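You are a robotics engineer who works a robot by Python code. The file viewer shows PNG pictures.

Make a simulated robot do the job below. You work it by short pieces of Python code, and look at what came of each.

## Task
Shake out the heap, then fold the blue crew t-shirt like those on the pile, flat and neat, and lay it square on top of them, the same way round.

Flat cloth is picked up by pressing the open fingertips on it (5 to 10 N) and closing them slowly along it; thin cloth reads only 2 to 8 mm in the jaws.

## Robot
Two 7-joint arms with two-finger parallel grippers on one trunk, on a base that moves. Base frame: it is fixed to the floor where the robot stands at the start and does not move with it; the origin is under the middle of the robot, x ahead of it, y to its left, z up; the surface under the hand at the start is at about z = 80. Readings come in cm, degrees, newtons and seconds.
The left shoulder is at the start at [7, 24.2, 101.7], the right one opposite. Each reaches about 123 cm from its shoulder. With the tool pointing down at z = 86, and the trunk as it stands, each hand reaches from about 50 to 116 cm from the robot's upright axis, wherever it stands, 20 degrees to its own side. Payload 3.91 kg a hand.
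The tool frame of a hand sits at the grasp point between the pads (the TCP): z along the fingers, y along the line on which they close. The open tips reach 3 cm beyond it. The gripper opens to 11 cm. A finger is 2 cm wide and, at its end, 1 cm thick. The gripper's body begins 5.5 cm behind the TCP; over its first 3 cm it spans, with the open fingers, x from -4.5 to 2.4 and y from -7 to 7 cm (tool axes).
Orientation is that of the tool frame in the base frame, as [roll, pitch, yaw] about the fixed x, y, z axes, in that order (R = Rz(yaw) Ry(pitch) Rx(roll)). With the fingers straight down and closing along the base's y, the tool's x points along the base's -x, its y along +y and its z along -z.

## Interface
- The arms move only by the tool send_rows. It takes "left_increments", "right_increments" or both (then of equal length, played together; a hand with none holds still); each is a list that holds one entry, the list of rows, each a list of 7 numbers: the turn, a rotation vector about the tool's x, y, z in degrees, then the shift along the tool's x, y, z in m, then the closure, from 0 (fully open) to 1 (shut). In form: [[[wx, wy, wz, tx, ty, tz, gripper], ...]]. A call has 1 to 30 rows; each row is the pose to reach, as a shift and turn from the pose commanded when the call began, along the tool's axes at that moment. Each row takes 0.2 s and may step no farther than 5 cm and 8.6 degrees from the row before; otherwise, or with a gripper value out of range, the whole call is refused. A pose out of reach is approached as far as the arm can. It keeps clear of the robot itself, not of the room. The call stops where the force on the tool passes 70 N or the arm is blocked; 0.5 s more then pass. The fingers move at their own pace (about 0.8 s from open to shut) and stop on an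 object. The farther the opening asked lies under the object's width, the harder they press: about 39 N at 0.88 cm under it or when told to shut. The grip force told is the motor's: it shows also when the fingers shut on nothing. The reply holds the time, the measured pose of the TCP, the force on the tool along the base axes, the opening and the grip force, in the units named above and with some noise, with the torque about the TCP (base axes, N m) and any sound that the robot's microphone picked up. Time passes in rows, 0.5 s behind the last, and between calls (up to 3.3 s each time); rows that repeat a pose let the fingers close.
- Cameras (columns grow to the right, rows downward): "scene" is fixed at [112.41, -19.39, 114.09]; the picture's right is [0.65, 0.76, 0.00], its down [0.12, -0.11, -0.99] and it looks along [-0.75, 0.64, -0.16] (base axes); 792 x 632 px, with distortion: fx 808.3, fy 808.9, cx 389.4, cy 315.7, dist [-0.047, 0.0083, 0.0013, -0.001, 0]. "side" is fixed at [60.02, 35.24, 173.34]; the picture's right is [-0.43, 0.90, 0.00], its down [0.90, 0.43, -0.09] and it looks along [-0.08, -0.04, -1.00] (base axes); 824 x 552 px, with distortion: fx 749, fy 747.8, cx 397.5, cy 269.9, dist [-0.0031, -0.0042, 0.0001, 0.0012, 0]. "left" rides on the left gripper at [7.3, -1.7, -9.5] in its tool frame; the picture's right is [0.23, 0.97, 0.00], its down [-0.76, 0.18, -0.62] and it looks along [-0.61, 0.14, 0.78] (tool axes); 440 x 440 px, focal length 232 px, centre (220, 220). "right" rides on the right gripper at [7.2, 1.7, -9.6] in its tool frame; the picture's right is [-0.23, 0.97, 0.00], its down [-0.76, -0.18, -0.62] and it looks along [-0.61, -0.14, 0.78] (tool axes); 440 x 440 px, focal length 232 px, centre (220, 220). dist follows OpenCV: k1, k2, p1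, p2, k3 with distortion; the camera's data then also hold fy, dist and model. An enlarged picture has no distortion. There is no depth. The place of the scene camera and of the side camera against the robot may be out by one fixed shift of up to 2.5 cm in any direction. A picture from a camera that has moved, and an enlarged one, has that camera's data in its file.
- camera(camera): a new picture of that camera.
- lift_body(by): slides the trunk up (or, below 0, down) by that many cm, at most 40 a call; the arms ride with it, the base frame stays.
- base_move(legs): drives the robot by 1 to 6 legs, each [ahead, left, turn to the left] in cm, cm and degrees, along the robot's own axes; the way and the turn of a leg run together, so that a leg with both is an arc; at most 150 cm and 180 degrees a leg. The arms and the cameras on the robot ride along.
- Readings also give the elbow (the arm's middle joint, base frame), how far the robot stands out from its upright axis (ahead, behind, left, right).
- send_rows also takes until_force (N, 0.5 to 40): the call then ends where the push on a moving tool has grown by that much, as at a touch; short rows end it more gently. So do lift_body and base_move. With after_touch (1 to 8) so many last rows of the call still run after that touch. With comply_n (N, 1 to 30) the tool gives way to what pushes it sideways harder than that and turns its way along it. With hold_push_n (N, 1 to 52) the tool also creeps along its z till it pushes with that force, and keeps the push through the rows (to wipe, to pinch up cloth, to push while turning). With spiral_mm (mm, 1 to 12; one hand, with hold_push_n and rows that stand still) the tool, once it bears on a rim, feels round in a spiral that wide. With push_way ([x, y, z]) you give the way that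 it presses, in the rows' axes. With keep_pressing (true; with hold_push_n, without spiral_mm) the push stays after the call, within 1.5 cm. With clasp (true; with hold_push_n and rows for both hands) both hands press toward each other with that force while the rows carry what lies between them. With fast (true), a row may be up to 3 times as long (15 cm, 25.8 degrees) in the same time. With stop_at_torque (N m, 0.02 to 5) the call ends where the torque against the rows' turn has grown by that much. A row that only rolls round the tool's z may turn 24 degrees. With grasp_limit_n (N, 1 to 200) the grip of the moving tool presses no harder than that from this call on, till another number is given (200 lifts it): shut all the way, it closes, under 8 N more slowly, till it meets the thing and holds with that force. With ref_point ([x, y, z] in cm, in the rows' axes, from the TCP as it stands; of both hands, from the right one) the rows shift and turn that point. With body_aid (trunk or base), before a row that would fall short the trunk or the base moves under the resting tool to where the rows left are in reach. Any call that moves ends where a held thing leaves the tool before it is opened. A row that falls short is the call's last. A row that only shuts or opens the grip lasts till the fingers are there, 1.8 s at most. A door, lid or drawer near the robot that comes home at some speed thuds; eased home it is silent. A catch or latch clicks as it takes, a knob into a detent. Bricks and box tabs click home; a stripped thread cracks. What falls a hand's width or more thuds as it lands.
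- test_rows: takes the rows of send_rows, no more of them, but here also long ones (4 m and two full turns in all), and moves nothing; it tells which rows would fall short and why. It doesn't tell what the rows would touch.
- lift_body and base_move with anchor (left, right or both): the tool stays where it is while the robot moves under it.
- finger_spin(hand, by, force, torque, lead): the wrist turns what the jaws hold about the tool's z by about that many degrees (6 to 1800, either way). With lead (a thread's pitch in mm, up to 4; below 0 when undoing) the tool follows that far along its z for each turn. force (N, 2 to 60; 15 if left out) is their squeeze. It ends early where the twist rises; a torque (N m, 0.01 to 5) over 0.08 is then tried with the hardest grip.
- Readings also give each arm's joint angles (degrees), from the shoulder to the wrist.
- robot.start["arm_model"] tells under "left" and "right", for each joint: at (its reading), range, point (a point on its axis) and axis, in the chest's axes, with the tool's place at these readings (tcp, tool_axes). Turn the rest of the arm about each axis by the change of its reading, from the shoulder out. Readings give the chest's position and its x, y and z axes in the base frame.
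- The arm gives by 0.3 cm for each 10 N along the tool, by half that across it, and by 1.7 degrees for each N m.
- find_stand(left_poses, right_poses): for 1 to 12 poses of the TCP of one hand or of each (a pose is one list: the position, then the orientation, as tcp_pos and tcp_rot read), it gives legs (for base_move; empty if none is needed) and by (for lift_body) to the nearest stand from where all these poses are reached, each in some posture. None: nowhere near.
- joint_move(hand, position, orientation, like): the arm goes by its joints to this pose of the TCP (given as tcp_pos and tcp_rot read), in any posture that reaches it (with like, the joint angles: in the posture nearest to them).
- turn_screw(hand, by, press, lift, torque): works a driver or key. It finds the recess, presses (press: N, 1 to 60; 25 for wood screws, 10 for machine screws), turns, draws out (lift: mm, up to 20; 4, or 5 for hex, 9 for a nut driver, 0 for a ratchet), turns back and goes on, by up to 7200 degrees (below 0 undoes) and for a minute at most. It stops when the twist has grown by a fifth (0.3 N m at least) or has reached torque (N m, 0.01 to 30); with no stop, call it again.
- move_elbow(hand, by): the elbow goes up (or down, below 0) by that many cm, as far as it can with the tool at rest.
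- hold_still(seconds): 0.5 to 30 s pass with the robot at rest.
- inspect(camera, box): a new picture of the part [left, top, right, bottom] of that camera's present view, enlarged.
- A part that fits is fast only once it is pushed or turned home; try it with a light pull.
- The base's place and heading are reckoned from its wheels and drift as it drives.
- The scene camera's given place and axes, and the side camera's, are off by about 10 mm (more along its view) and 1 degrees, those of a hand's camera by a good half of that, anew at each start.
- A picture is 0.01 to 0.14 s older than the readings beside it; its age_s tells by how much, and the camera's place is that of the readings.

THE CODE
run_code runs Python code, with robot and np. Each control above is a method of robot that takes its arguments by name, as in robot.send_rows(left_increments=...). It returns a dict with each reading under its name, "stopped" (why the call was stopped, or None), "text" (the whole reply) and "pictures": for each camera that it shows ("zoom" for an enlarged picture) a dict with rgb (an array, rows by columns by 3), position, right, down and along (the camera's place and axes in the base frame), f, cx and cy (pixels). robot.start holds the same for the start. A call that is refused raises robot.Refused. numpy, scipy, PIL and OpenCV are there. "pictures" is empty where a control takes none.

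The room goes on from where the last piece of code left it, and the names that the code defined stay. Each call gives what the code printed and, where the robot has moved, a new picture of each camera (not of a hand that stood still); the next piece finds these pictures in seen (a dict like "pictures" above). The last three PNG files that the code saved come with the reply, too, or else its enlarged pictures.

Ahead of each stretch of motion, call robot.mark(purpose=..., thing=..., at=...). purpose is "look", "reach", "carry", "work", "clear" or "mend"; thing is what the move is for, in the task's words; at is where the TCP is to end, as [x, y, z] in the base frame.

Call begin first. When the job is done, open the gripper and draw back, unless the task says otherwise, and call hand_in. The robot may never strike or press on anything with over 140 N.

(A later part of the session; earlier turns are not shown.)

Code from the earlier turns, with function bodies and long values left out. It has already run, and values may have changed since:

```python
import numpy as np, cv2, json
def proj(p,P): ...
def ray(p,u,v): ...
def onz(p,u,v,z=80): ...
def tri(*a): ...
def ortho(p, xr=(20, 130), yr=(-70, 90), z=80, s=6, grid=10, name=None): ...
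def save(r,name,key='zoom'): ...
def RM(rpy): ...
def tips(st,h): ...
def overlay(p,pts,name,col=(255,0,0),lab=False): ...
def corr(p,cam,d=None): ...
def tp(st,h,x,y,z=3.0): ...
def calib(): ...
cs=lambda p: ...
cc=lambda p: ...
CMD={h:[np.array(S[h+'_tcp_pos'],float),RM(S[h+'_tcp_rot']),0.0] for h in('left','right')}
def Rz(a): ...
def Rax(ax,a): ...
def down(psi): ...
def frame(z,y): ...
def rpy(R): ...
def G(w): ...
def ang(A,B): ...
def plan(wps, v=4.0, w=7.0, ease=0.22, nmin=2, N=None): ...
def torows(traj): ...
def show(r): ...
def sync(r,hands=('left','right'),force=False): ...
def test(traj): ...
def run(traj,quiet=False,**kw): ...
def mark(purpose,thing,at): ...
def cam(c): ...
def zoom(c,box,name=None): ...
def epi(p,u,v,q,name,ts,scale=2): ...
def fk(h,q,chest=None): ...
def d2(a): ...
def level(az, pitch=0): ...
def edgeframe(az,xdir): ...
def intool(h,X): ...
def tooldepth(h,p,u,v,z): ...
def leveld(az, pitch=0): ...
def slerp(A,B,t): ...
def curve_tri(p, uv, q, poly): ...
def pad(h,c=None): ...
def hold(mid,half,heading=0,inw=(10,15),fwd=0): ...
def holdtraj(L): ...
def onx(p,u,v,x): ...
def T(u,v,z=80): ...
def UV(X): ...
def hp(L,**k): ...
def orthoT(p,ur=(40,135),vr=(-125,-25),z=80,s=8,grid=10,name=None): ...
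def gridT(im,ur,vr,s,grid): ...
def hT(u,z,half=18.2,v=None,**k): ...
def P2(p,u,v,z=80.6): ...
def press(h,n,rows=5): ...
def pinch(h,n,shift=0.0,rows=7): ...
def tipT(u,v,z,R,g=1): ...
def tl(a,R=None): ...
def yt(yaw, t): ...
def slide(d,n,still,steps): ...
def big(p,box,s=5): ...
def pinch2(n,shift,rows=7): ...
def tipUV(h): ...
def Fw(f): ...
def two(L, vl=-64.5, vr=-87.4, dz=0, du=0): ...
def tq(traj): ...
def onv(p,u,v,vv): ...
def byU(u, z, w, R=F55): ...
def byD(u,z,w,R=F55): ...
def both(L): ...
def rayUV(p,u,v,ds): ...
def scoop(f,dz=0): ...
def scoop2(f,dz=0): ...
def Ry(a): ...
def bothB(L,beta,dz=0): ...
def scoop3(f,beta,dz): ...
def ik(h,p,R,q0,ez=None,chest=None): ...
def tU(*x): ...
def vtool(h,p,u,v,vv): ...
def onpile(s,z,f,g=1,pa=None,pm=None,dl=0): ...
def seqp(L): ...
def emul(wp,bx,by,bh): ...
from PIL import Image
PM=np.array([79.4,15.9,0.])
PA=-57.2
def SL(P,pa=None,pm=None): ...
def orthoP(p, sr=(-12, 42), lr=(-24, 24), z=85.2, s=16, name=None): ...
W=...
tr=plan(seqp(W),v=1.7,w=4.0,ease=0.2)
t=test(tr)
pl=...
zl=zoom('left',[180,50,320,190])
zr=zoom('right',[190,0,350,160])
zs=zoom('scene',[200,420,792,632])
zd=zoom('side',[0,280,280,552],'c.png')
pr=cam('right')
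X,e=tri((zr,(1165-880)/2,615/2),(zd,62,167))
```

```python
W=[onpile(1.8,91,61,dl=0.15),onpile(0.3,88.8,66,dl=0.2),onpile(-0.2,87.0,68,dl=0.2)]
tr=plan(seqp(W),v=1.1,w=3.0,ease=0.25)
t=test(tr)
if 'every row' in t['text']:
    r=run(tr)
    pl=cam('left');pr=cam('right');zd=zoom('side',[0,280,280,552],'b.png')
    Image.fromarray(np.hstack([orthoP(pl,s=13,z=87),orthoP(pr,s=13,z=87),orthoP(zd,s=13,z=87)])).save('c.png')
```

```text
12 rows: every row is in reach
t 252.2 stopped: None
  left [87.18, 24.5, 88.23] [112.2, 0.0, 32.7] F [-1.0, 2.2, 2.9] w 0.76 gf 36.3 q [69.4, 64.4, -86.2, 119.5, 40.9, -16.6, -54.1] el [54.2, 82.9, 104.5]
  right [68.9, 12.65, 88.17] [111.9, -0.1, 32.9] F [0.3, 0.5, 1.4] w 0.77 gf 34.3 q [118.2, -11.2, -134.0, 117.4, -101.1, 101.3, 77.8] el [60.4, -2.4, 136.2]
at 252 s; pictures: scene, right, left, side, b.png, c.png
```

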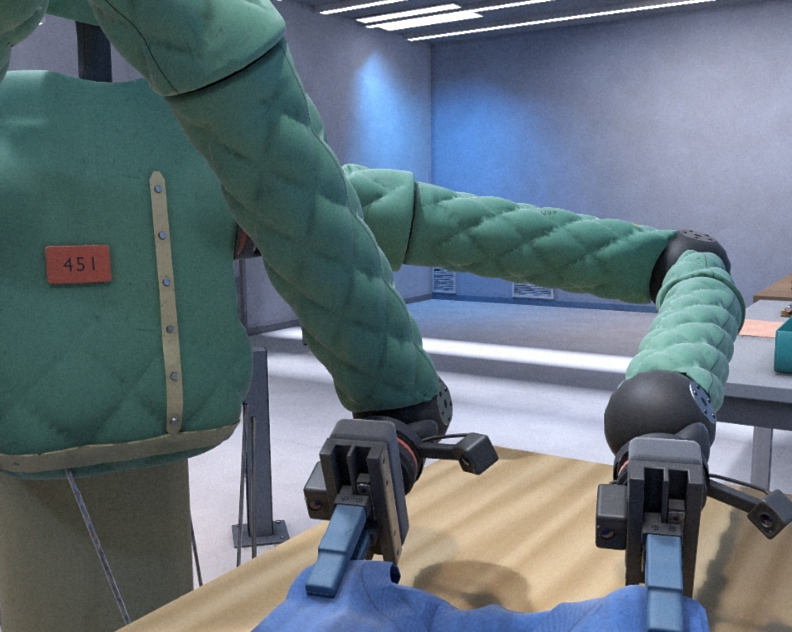

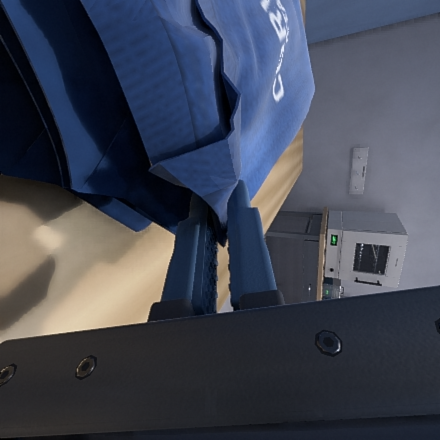

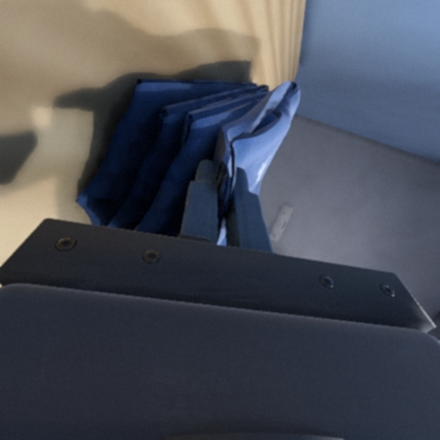

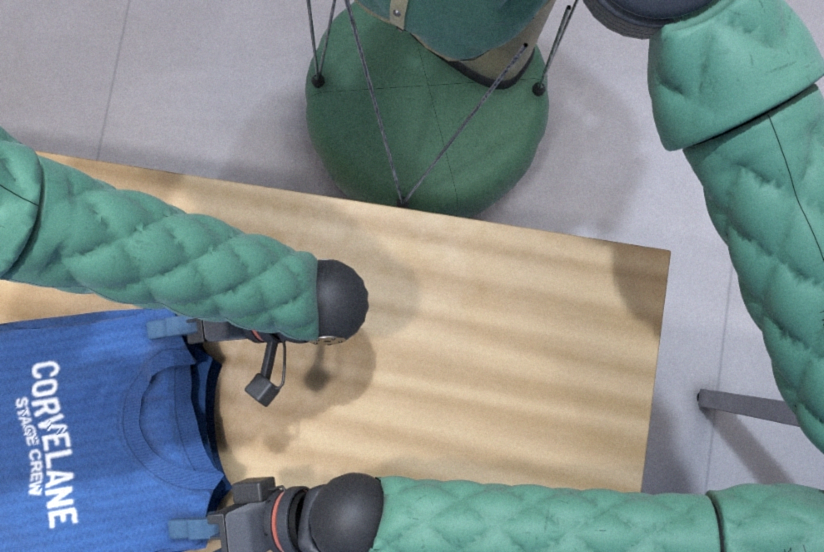

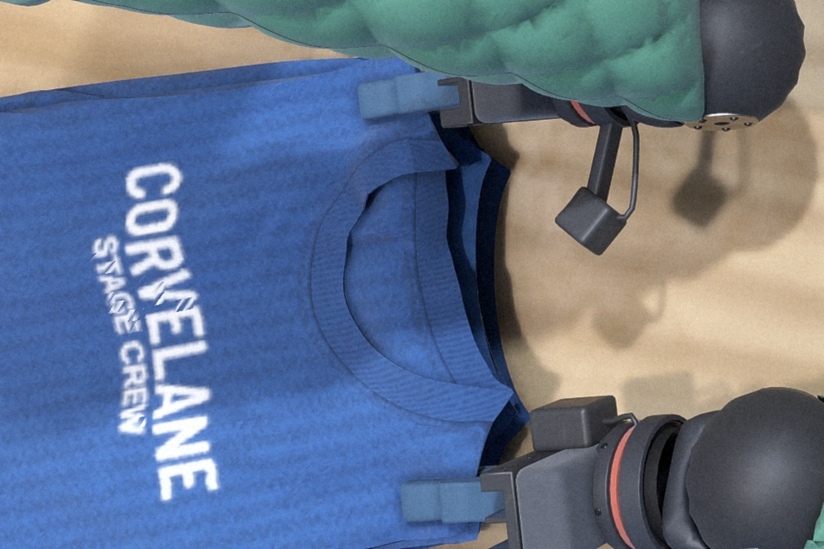

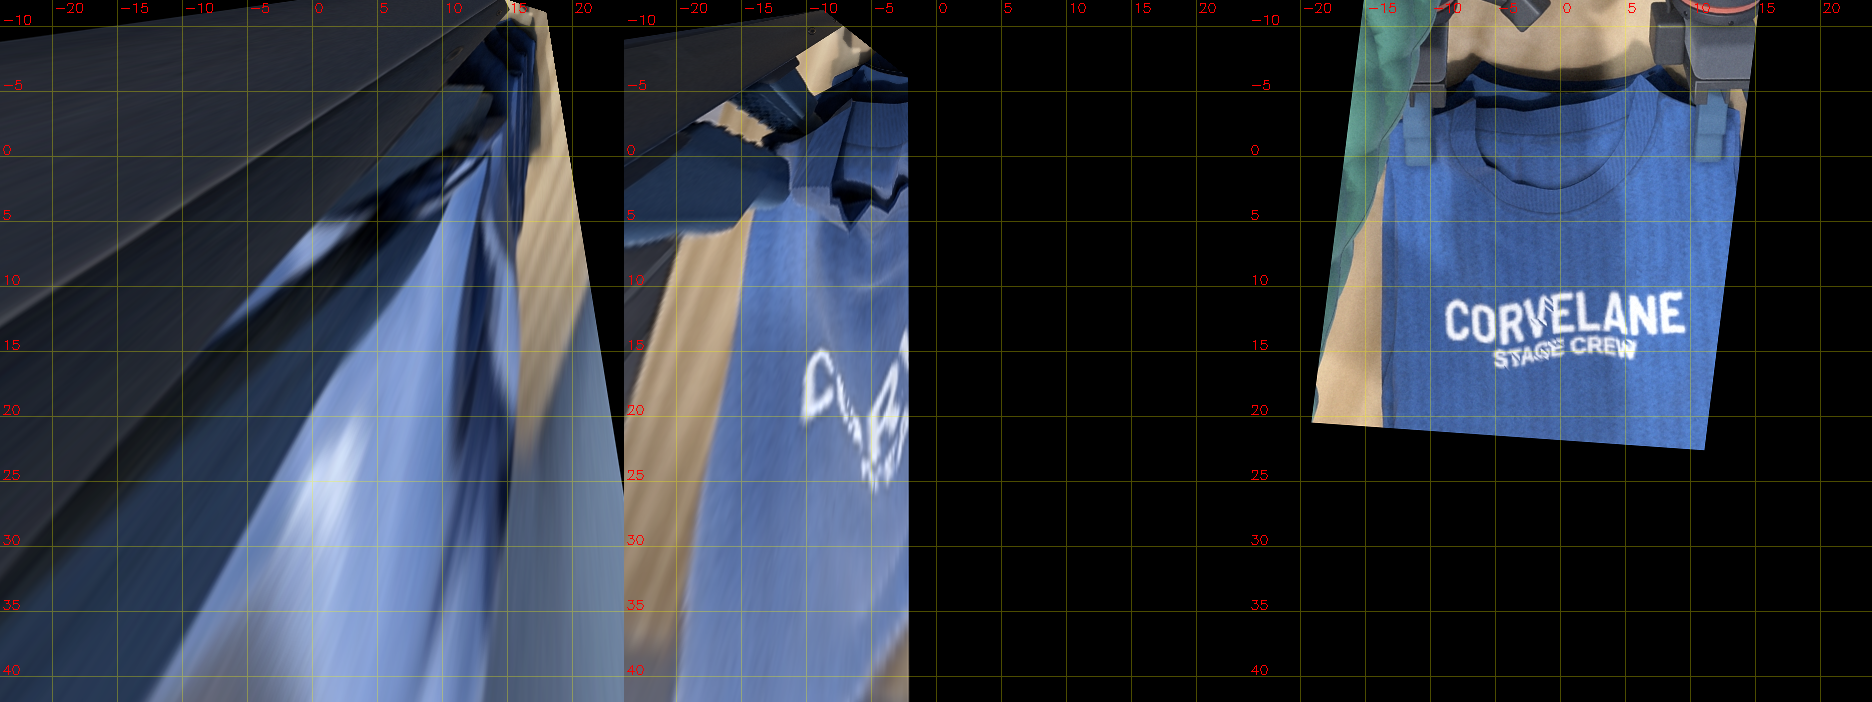

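```python
def mix(a,b): return {'left':a['left'],'right':b['right']}
g2=G(2.6)
W1=[mix(onpile(-0.2,87.4,68,dl=0.2),onpile(-0.8,87.4,68,dl=0.2))]
W2=[mix(onpile(-0.25,87.7,68,g2,dl=0.2),onpile(-0.85,87.7,68,g2,dl=0.2)),mix(onpile(-0.3,87.95,68,g2,dl=0.2),onpile(-0.9,87.95,68,g2,dl=0.2)),mix(onpile(-0.5,88.0,68,g2,dl=0.2),onpile(-1.1,88.0,68,g2,dl=0.2))]
t1=plan(seqp(W1),N=3)
sv={h:list(CMD[h]) for h in CMD}
for h in('left','right'): CMD[h]=list(W2[-1][h])
t3=plan(seqp([onpile(-6.5,88.6,68,g2,dl=0.2),onpile(-10,95,60,G(6),dl=0.2),onpile(-7,109,40,0,dl=0.2)]),v=2.8,w=5.0,ease=0.3)
for h in sv: CMD[h]=sv[h]
t2={h:[w[h] for w in W2]+t3[h] for h in('left','right')}
full={h:t1[h]+t2[h] for h in t1}
t=test(full)
def _e(tr):
    try: return emul
    except: return None
```

```text
22 rows: every row is in reach
at 252 s; pictures: scene, side
```

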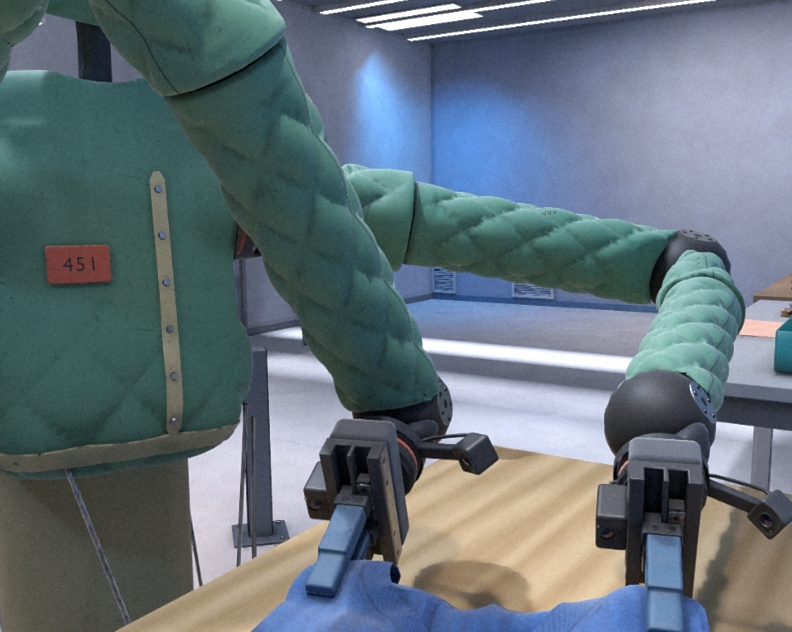

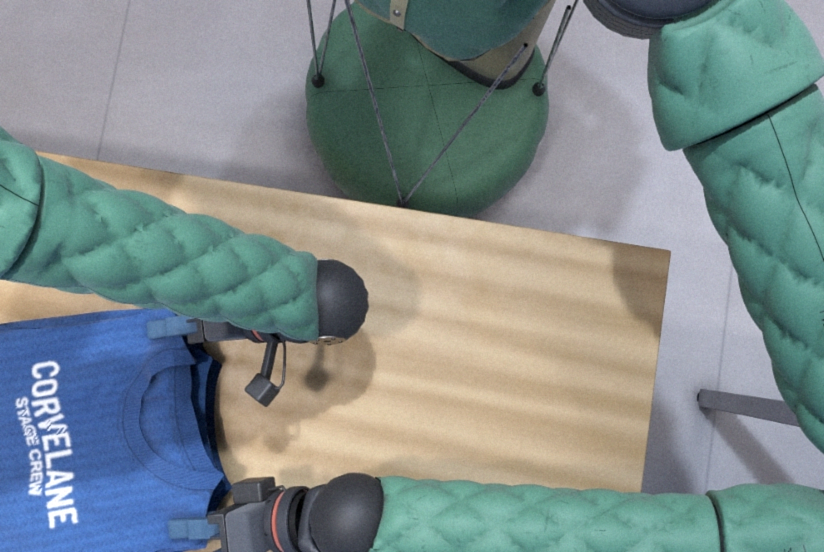

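```python
g2=G(3.2)
mark('carry','blue crew t-shirt',W1[0]['right'][0])
r=run(plan(seqp(W1),N=3),quiet=True)
W2=[mix(onpile(-0.25,87.8,68,g2,dl=0.2),onpile(-0.85,87.8,68,g2,dl=0.2)),mix(onpile(-0.3,88.15,68,g2,dl=0.2),onpile(-0.9,88.15,68,g2,dl=0.2)),mix(onpile(-0.45,88.2,68,g2,dl=0.2),onpile(-1.05,88.2,68,g2,dl=0.2))]
sv={h:list(CMD[h]) for h in CMD}
for h in('left','right'): CMD[h]=list(W2[-1][h])
t3=plan(seqp([onpile(-7,89.0,67,g2,dl=0.2)]),v=1.6,ease=0.3)
for h in sv: CMD[h]=sv[h]
t2={h:[w[h] for w in W2]+t3[h] for h in('left','right')}
mark('clear','blue crew t-shirt',t2['right'][-1][0])
r=run(t2)
zd=zoom('side',[0,280,280,552],'b.png')
```

```text
t 255.9 stopped: None
  left [83.5, 30.12, 90.23] [113.1, 0.0, 32.9] F [0.1, 0.0, -0.5] w 3.16 gf 0.1 q [74.1, 72.3, -90.8, 124.9, 47.1, -14.9, -58.6] el [49.0, 87.2, 108.1]
  right [65.19, 18.35, 90.2] [113.1, -0.1, 33.0] F [0.3, 0.4, -0.6] w 3.17 gf 0.1 q [118.7, -14.3, -127.9, 117.6, -95.7, 104.5, 79.3] el [59.9, 0.8, 136.5]
at 256 s; pictures: scene, right, left, side, b.png
```

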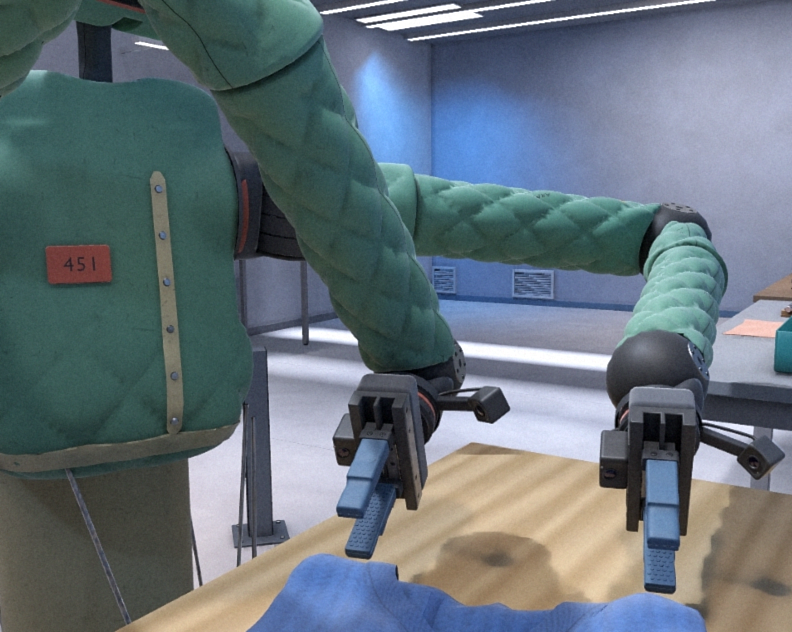

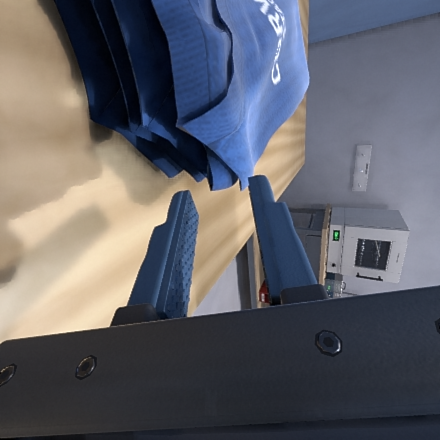

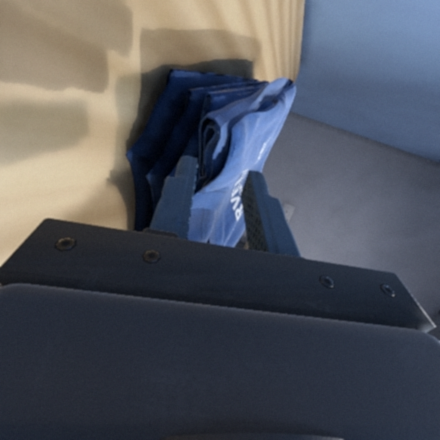

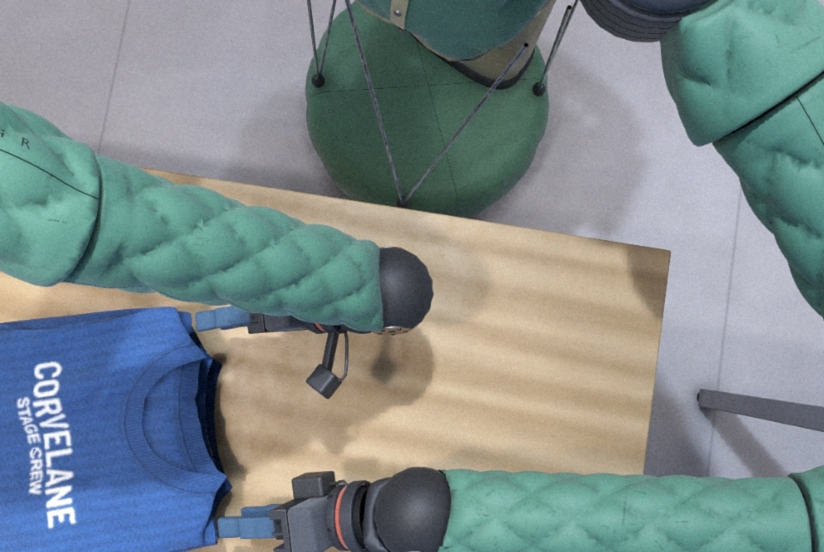

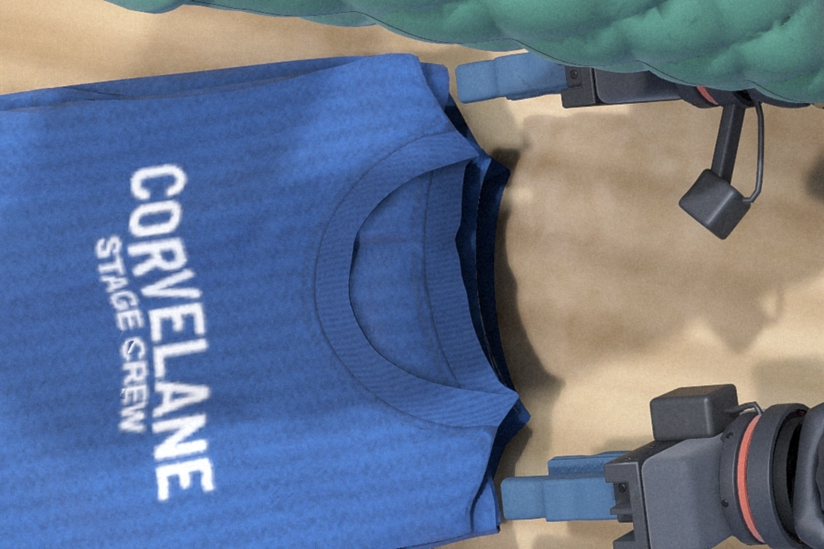

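```python
zr=zoom('right',[90,0,320,230]);zl=zoom('left',[120,50,320,250]);zs=zoom('scene',[220,500,720,632],'b.png')
Image.fromarray(np.hstack([np.rot90(zl['rgb']),np.rot90(zr['rgb'])])).resize((1760,880),Image.BICUBIC).save('a.png')
Image.fromarray(orthoP(zd,sr=(-10,24),lr=(-18,18),s=24,z=87)).save('c.png')
```

```text
at 256 s; pictures: b.png, a.png, c.png
```

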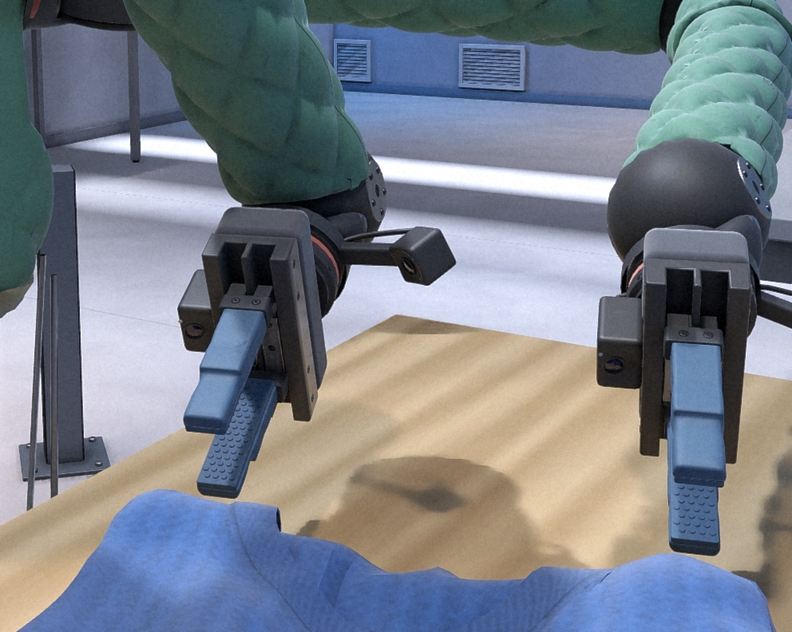

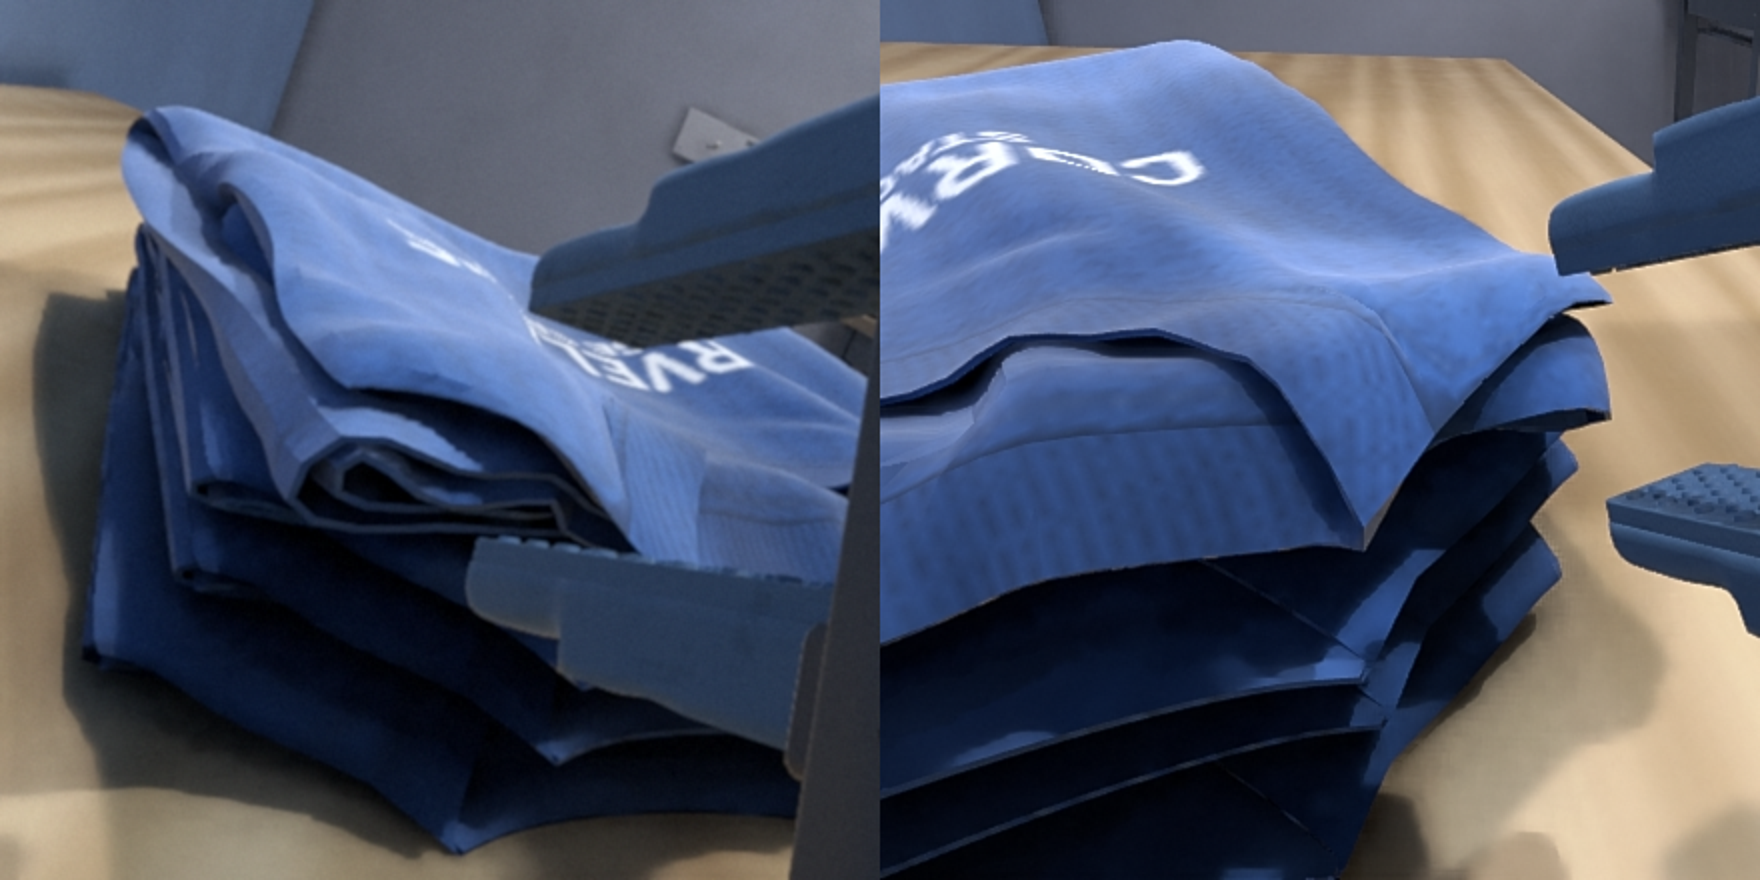

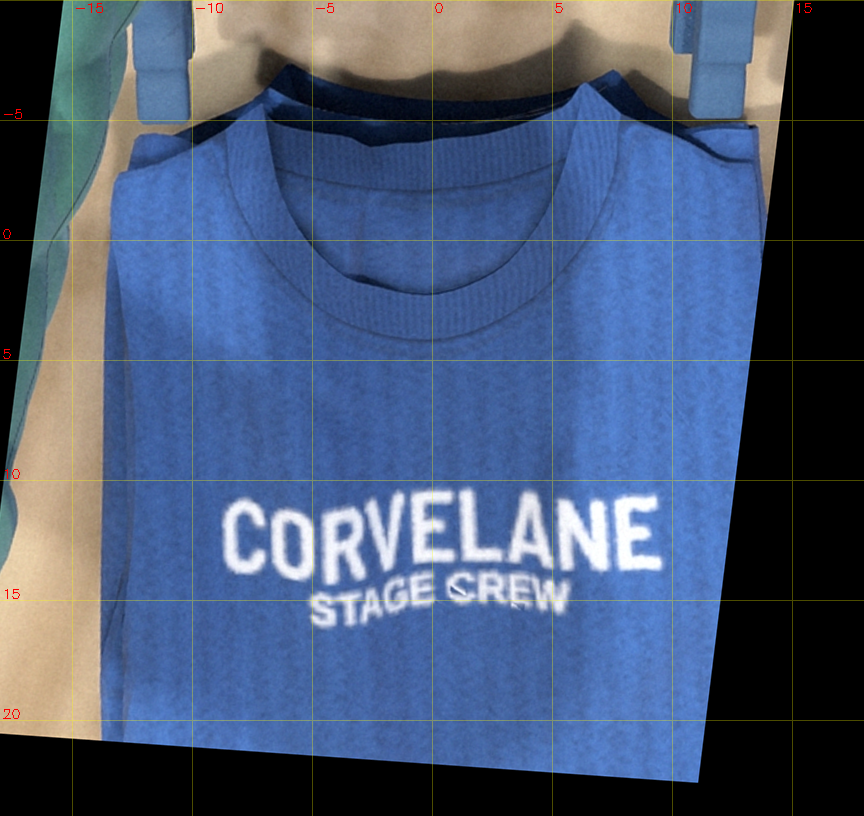

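```python
def ons(p,u,v,s):
    d=ray(p,u,v);o=p['position'];t=(s-(o-PM)@d2(PA))/(d@d2(PA));return SL(o+t*d)
def onl(p,u,v,l):
    d=ray(p,u,v);o=p['position'];t=(l-(o-PM)@d2(PA+90))/(d@d2(PA+90));return SL(o+t*d)
def unrot(x,y): return (439.5-y/2,x/2)   # from the rotated, doubled picture
print('cam',SL(zl['position']),SL(zr['position']))
print('L pile fold corner',ons(zl,*unrot(140,228),29.7),'table corner',ons(zl,*unrot(130,272),29.7))
print('L packet top',ons(zl,*unrot(170,107),28.5),'loop',ons(zl,*unrot(122,160),29.5))
print('L shoulder',ons(zl,*unrot(350,388),-2.8),'hem top',ons(zl,*unrot(345,440),-4.2),'hem low',ons(zl,*unrot(300,510),-4.2),'pile sh',ons(zl,*unrot(190,495),-2.2))
print('L side',onl(zl,*unrot(225,185),12.7),onl(zl,*unrot(275,260),12.9),onl(zl,*unrot(280,310),13))
print('R packet top',ons(zr,*unrot(1190-880,40),28.5),'mid fold',ons(zr,*unrot(885-880,85),29))
print('R shoulder',ons(zr,*unrot(1610-880,300),-2.3),'hem',ons(zr,*unrot(1610-880,415),-4))
for n,a,b in[('C top',(1150-880,183),(170,165)),('neck',(1365-880,548),(478,157))]:
    X,e=tri((zr,*unrot(*a)),(zd,*b));print(n,SL(X),e)
for x,y in[(1300,92),(1400,185),(1500,248)]: print('R side',onl(zr,*unrot(x-880,y),-12.3))
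keepL,keepR,keepD=zl,zr,zd
```

```text
cam [-20.    18.21  92.51] [-16.75  -3.64  94.86]
L pile fold corner [29.7  13.23 82.7 ] table corner [29.7  13.07 80.75]
L packet top [28.5  13.69 88.02] loop [29.5  14.59 85.2 ]
L shoulder [-2.8  12.88 87.58] hem top [-4.2  13.09 87.13] hem low [-4.2  13.36 85.82] pile sh [-2.2  14.53 84.88]
L side [16.83 12.7  87.41] [ 5.64 12.9  87.7 ] [ 3.1  13.   87.17]
R packet top [ 28.5  -12.34  89.66] mid fold [29.   -2.2  87.99]
R shoulder [ -2.3  -13.33  88.18] hem [ -4.   -12.25  86.56]
C top [11.25 -8.06 87.96] [np.float64(0.581635405674855), np.float64(0.5816354056748783)]
neck [-5.53 -6.97 86.52] [np.float64(0.012603095328620991), np.float64(0.012603095328602418)]
R side [ 13.69 -12.3   89.85]
R side [  6.03 -12.3   88.72]
R side [  0.51 -12.3   88.62]
at 256 s; pictures: none, as the robot has not moved
```

```python
t3=plan(seqp([onpile(-7.5,96,58,G(3.2),dl=0.2),onpile(2,110,28,G(3.2),dl=0.2)]),v=3.0,w=5.5,ease=0.3)
t=test(t3)
if 'every row' in t['text']:
    mark('clear','blue crew t-shirt',t3['right'][-1][0])
    r=run(t3)
    pl=cam('left');pr=cam('right')
    Image.fromarray(np.hstack([orthoP(pl,s=16,z=87),orthoP(pr,s=16,z=87)])).save('c.png')
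```

```text
13 rows: every row is in reach
t 258.9 stopped: None
  left [89.12, 21.43, 112.62] [151.9, -0.1, 32.7] F [-0.4, 0.0, -0.5] w 3.16 gf 0.1 q [108.9, 51.6, -95.5, 110.1, 97.3, -67.1, -76.8] el [62.2, 74.2, 125.2]
  right [70.81, 9.67, 112.71] [151.9, 0.2, 32.9] F [-0.1, 0.3, -0.2] w 3.17 gf 0.1 q [126.1, 19.6, -107.6, 117.3, -80.9, 92.4, 46.6] el [50.4, -28.9, 143.5]
at 259 s; pictures: scene, right, left, side, c.png
```

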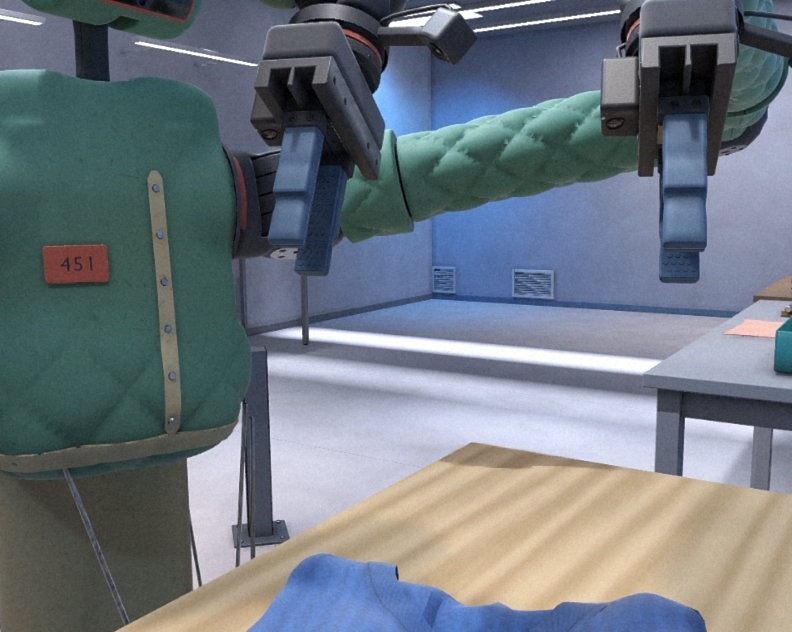

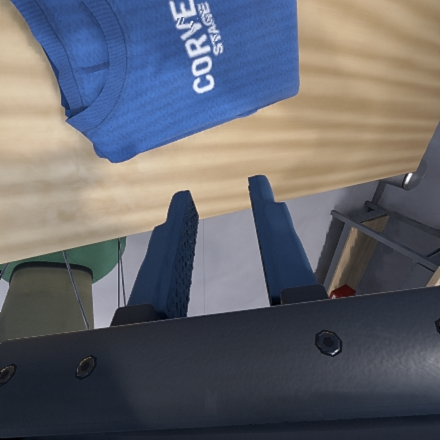

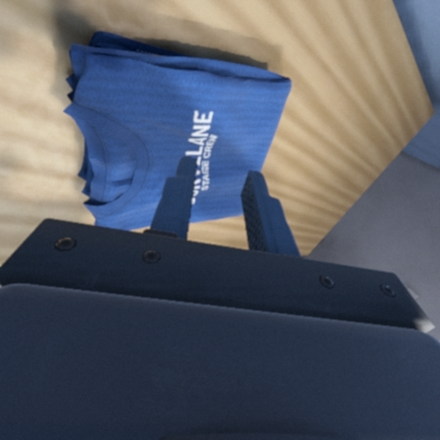

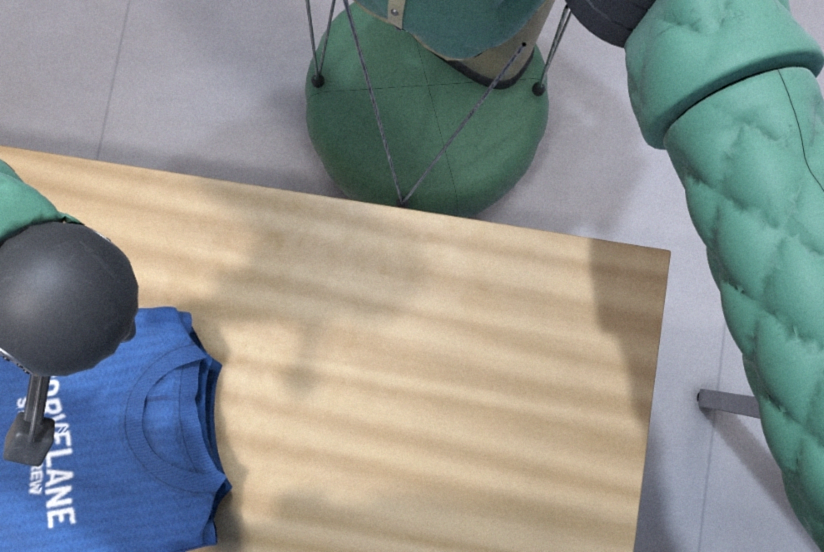

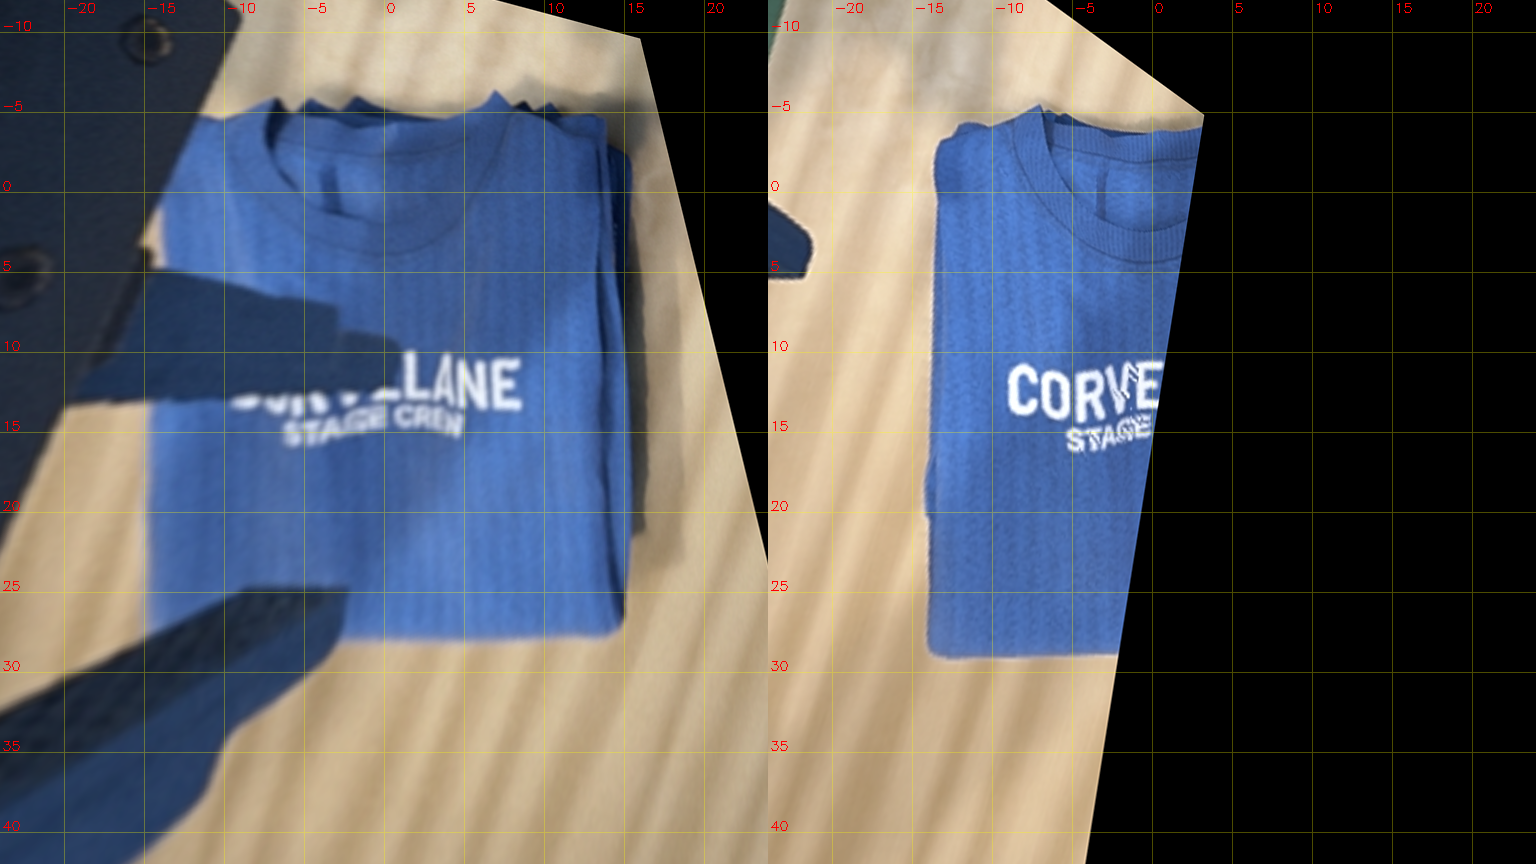

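```python
zl=zoom('left',[55,10,305,260]);zr=zoom('right',[90,0,310,220]);zl2=zoom('left',[190,20,310,140]);zr2=zoom('right',[200,30,320,150])
Image.fromarray(np.hstack([zl['rgb'],zr['rgb']])).resize((1760,880),Image.BICUBIC).save('a.png')
Image.fromarray(np.hstack([zl2['rgb'],zr2['rgb']])).resize((1760,880),Image.BICUBIC).save('b.png')
print(SL(pl['position']),SL(pr['position']))
X,e=tri((keepR,*unrot(1195-880,41)),(pr,298,90));print('near fold corner',SL(X),e)
X,e=tri((keepL,*unrot(160,108)),(pl,291,83));print('far fold corner',SL(X),e)
```

```text
[ -5.9   18.24 120.79] [ -1.99  -3.56 120.67]
near fold corner [ 26.22 -12.36  89.91] [np.float64(0.281398964495961), np.float64(0.2813989644959521)]
far fold corner [26.46 14.32 88.03] [np.float64(0.14918197299895355), np.float64(0.1491819729989786)]
at 259 s; pictures: a.png, b.png
```

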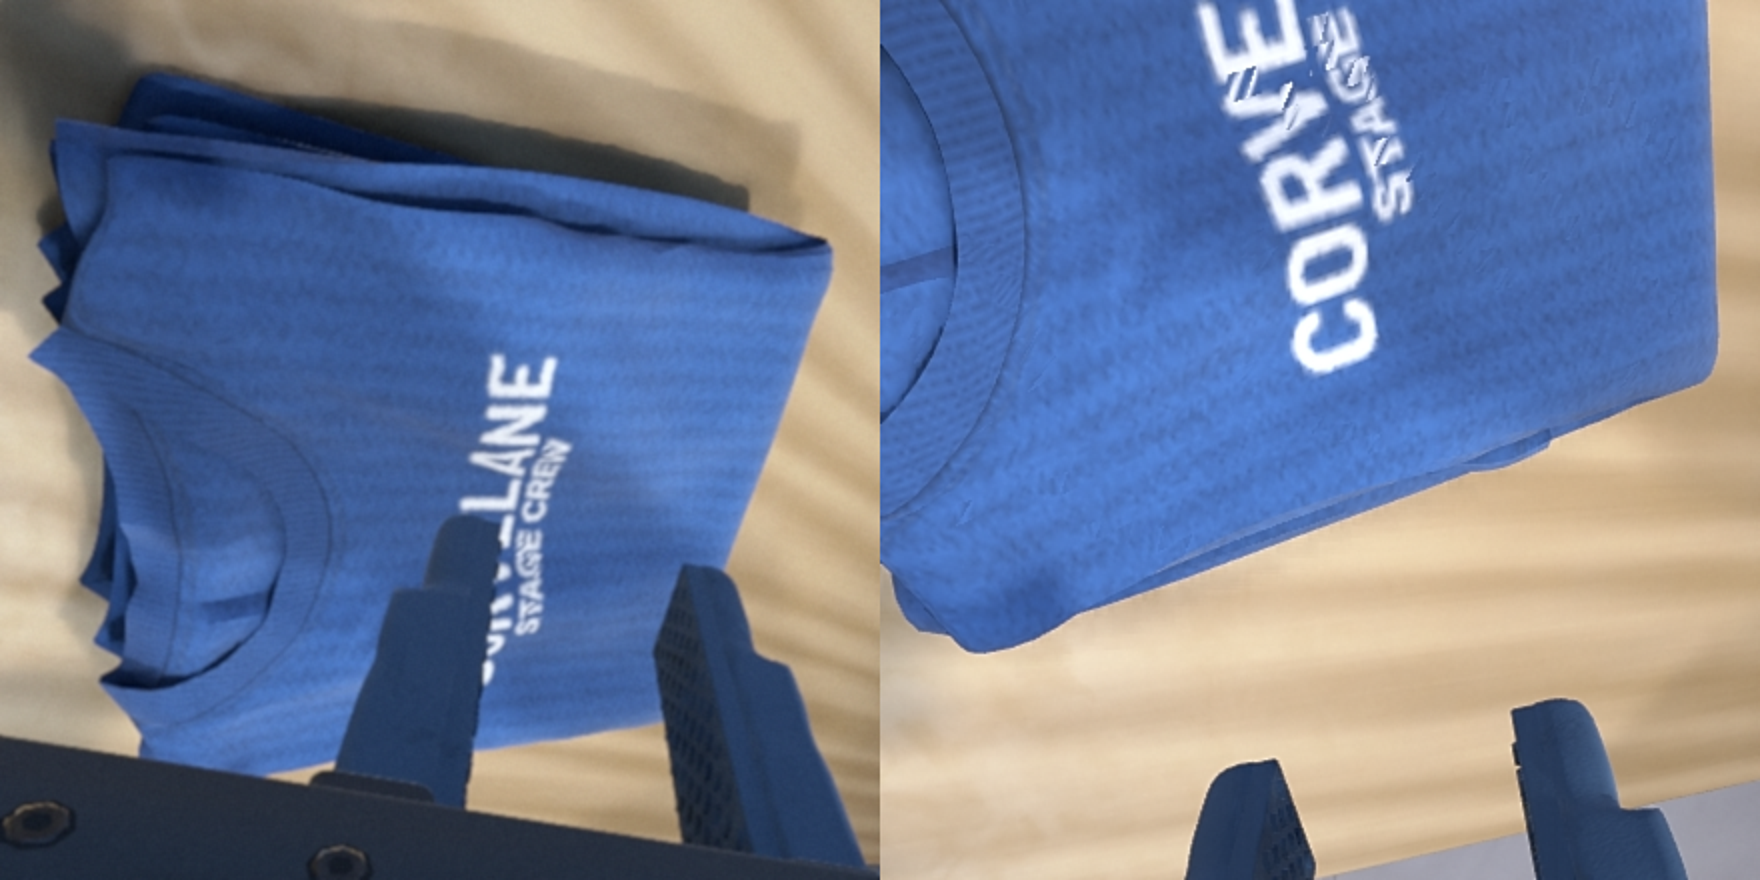

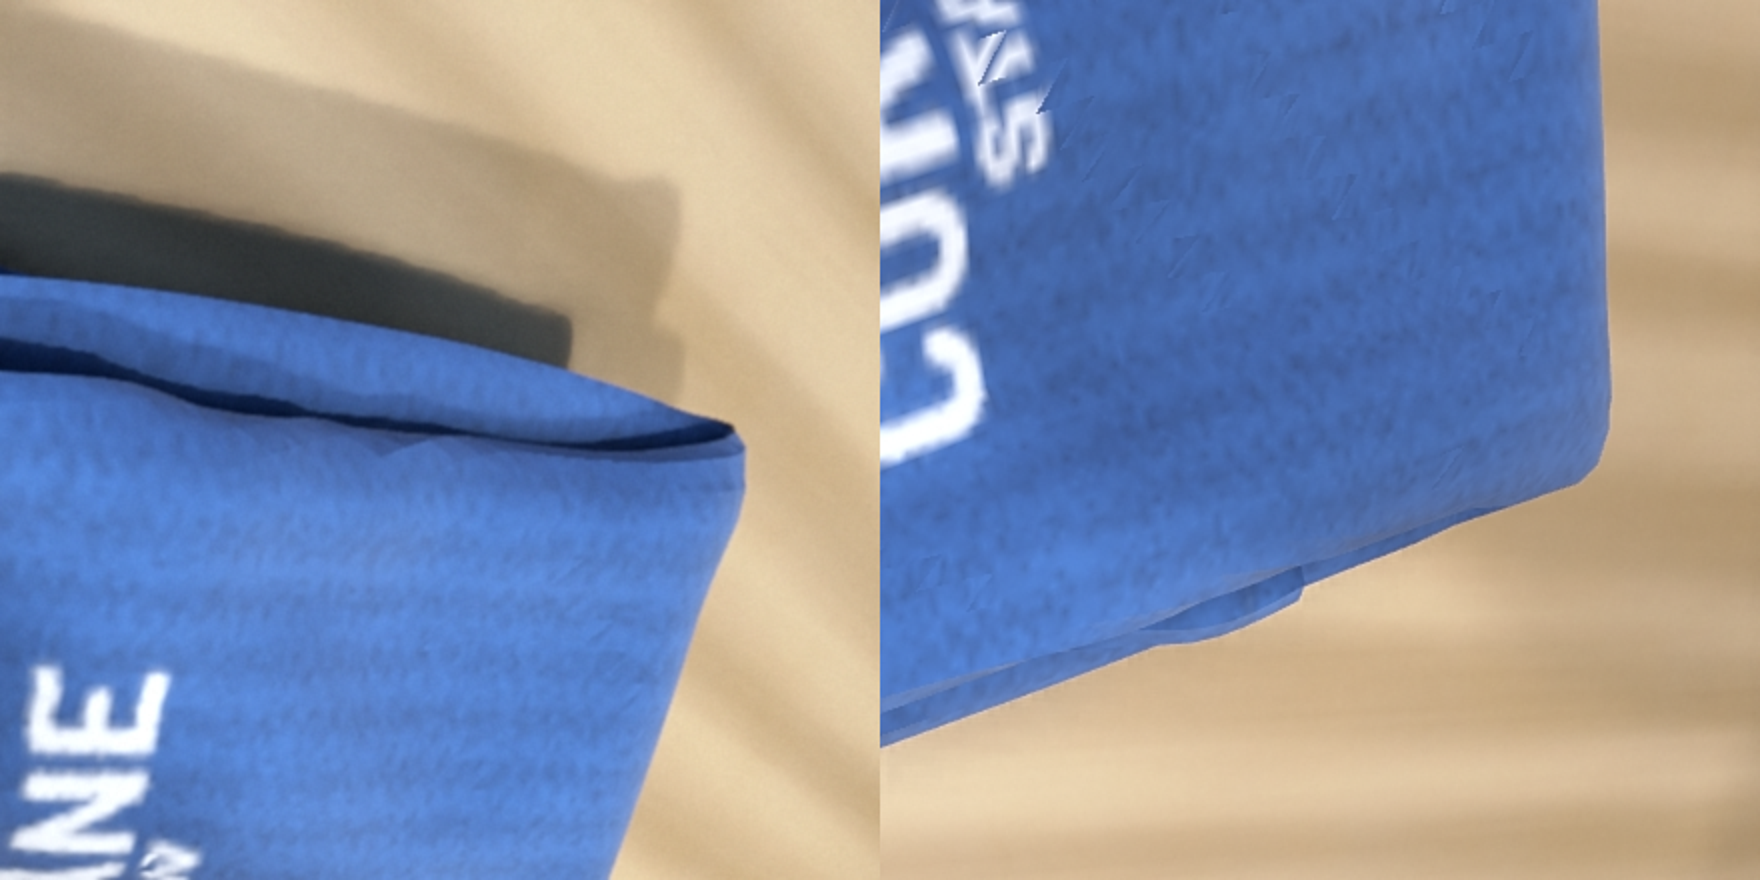

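```python
HW=11.9
gp=G(9)
tr=plan(seqp([onpile(16,103,8,gp,dl=0.3),onpile(20.8,93,0,gp,dl=0.3)]),v=3.2,w=6,ease=0.28)
t=test(tr)
for W in([onpile(20.8,85,0,gp,dl=0.3)],[onpile(20.8,95,0,gp,dl=0.3),onpile(4.5,95,0,gp,dl=0.3),onpile(4.5,85,0,gp,dl=0.3)]):
    print(tq(plan(seqp([onpile(16,103,8,gp,dl=0.3),onpile(20.8,93,0,gp,dl=0.3)]+W),v=3.2,w=6)))
keepR2,keepL2=zr,zl
if 'every row' in t['text']:
    mark('reach','blue crew t-shirt',tr['right'][-1][0])
    r=run(tr)
    preL=cam('left');preR=cam('right')
    Image.fromarray(np.hstack([preL['rgb'],preR['rgb']])).resize((1760,880),Image.BICUBIC).save('c.png')
```

```text
13 rows: every row is in reach
every row is in reach
every row is in reach
t 262.6 stopped: None
  left [101.07, 5.06, 96.02] [-180.0, 0.0, 32.8] F [0.0, 0.1, -0.5] w 8.96 gf 0.0 q [100.1, 21.5, -104.0, 75.0, 101.3, -82.2, -84.5] el [73.8, 47.8, 121.7]
  right [81.04, -7.81, 95.99] [179.9, -0.2, 32.8] F [0.0, 0.2, -0.1] w 8.96 gf 0.1 q [107.7, 38.2, -110.3, 106.2, -79.8, 77.2, 20.7] el [47.5, -44.5, 125.9]
at 263 s; pictures: scene, right, left, side, c.png
```

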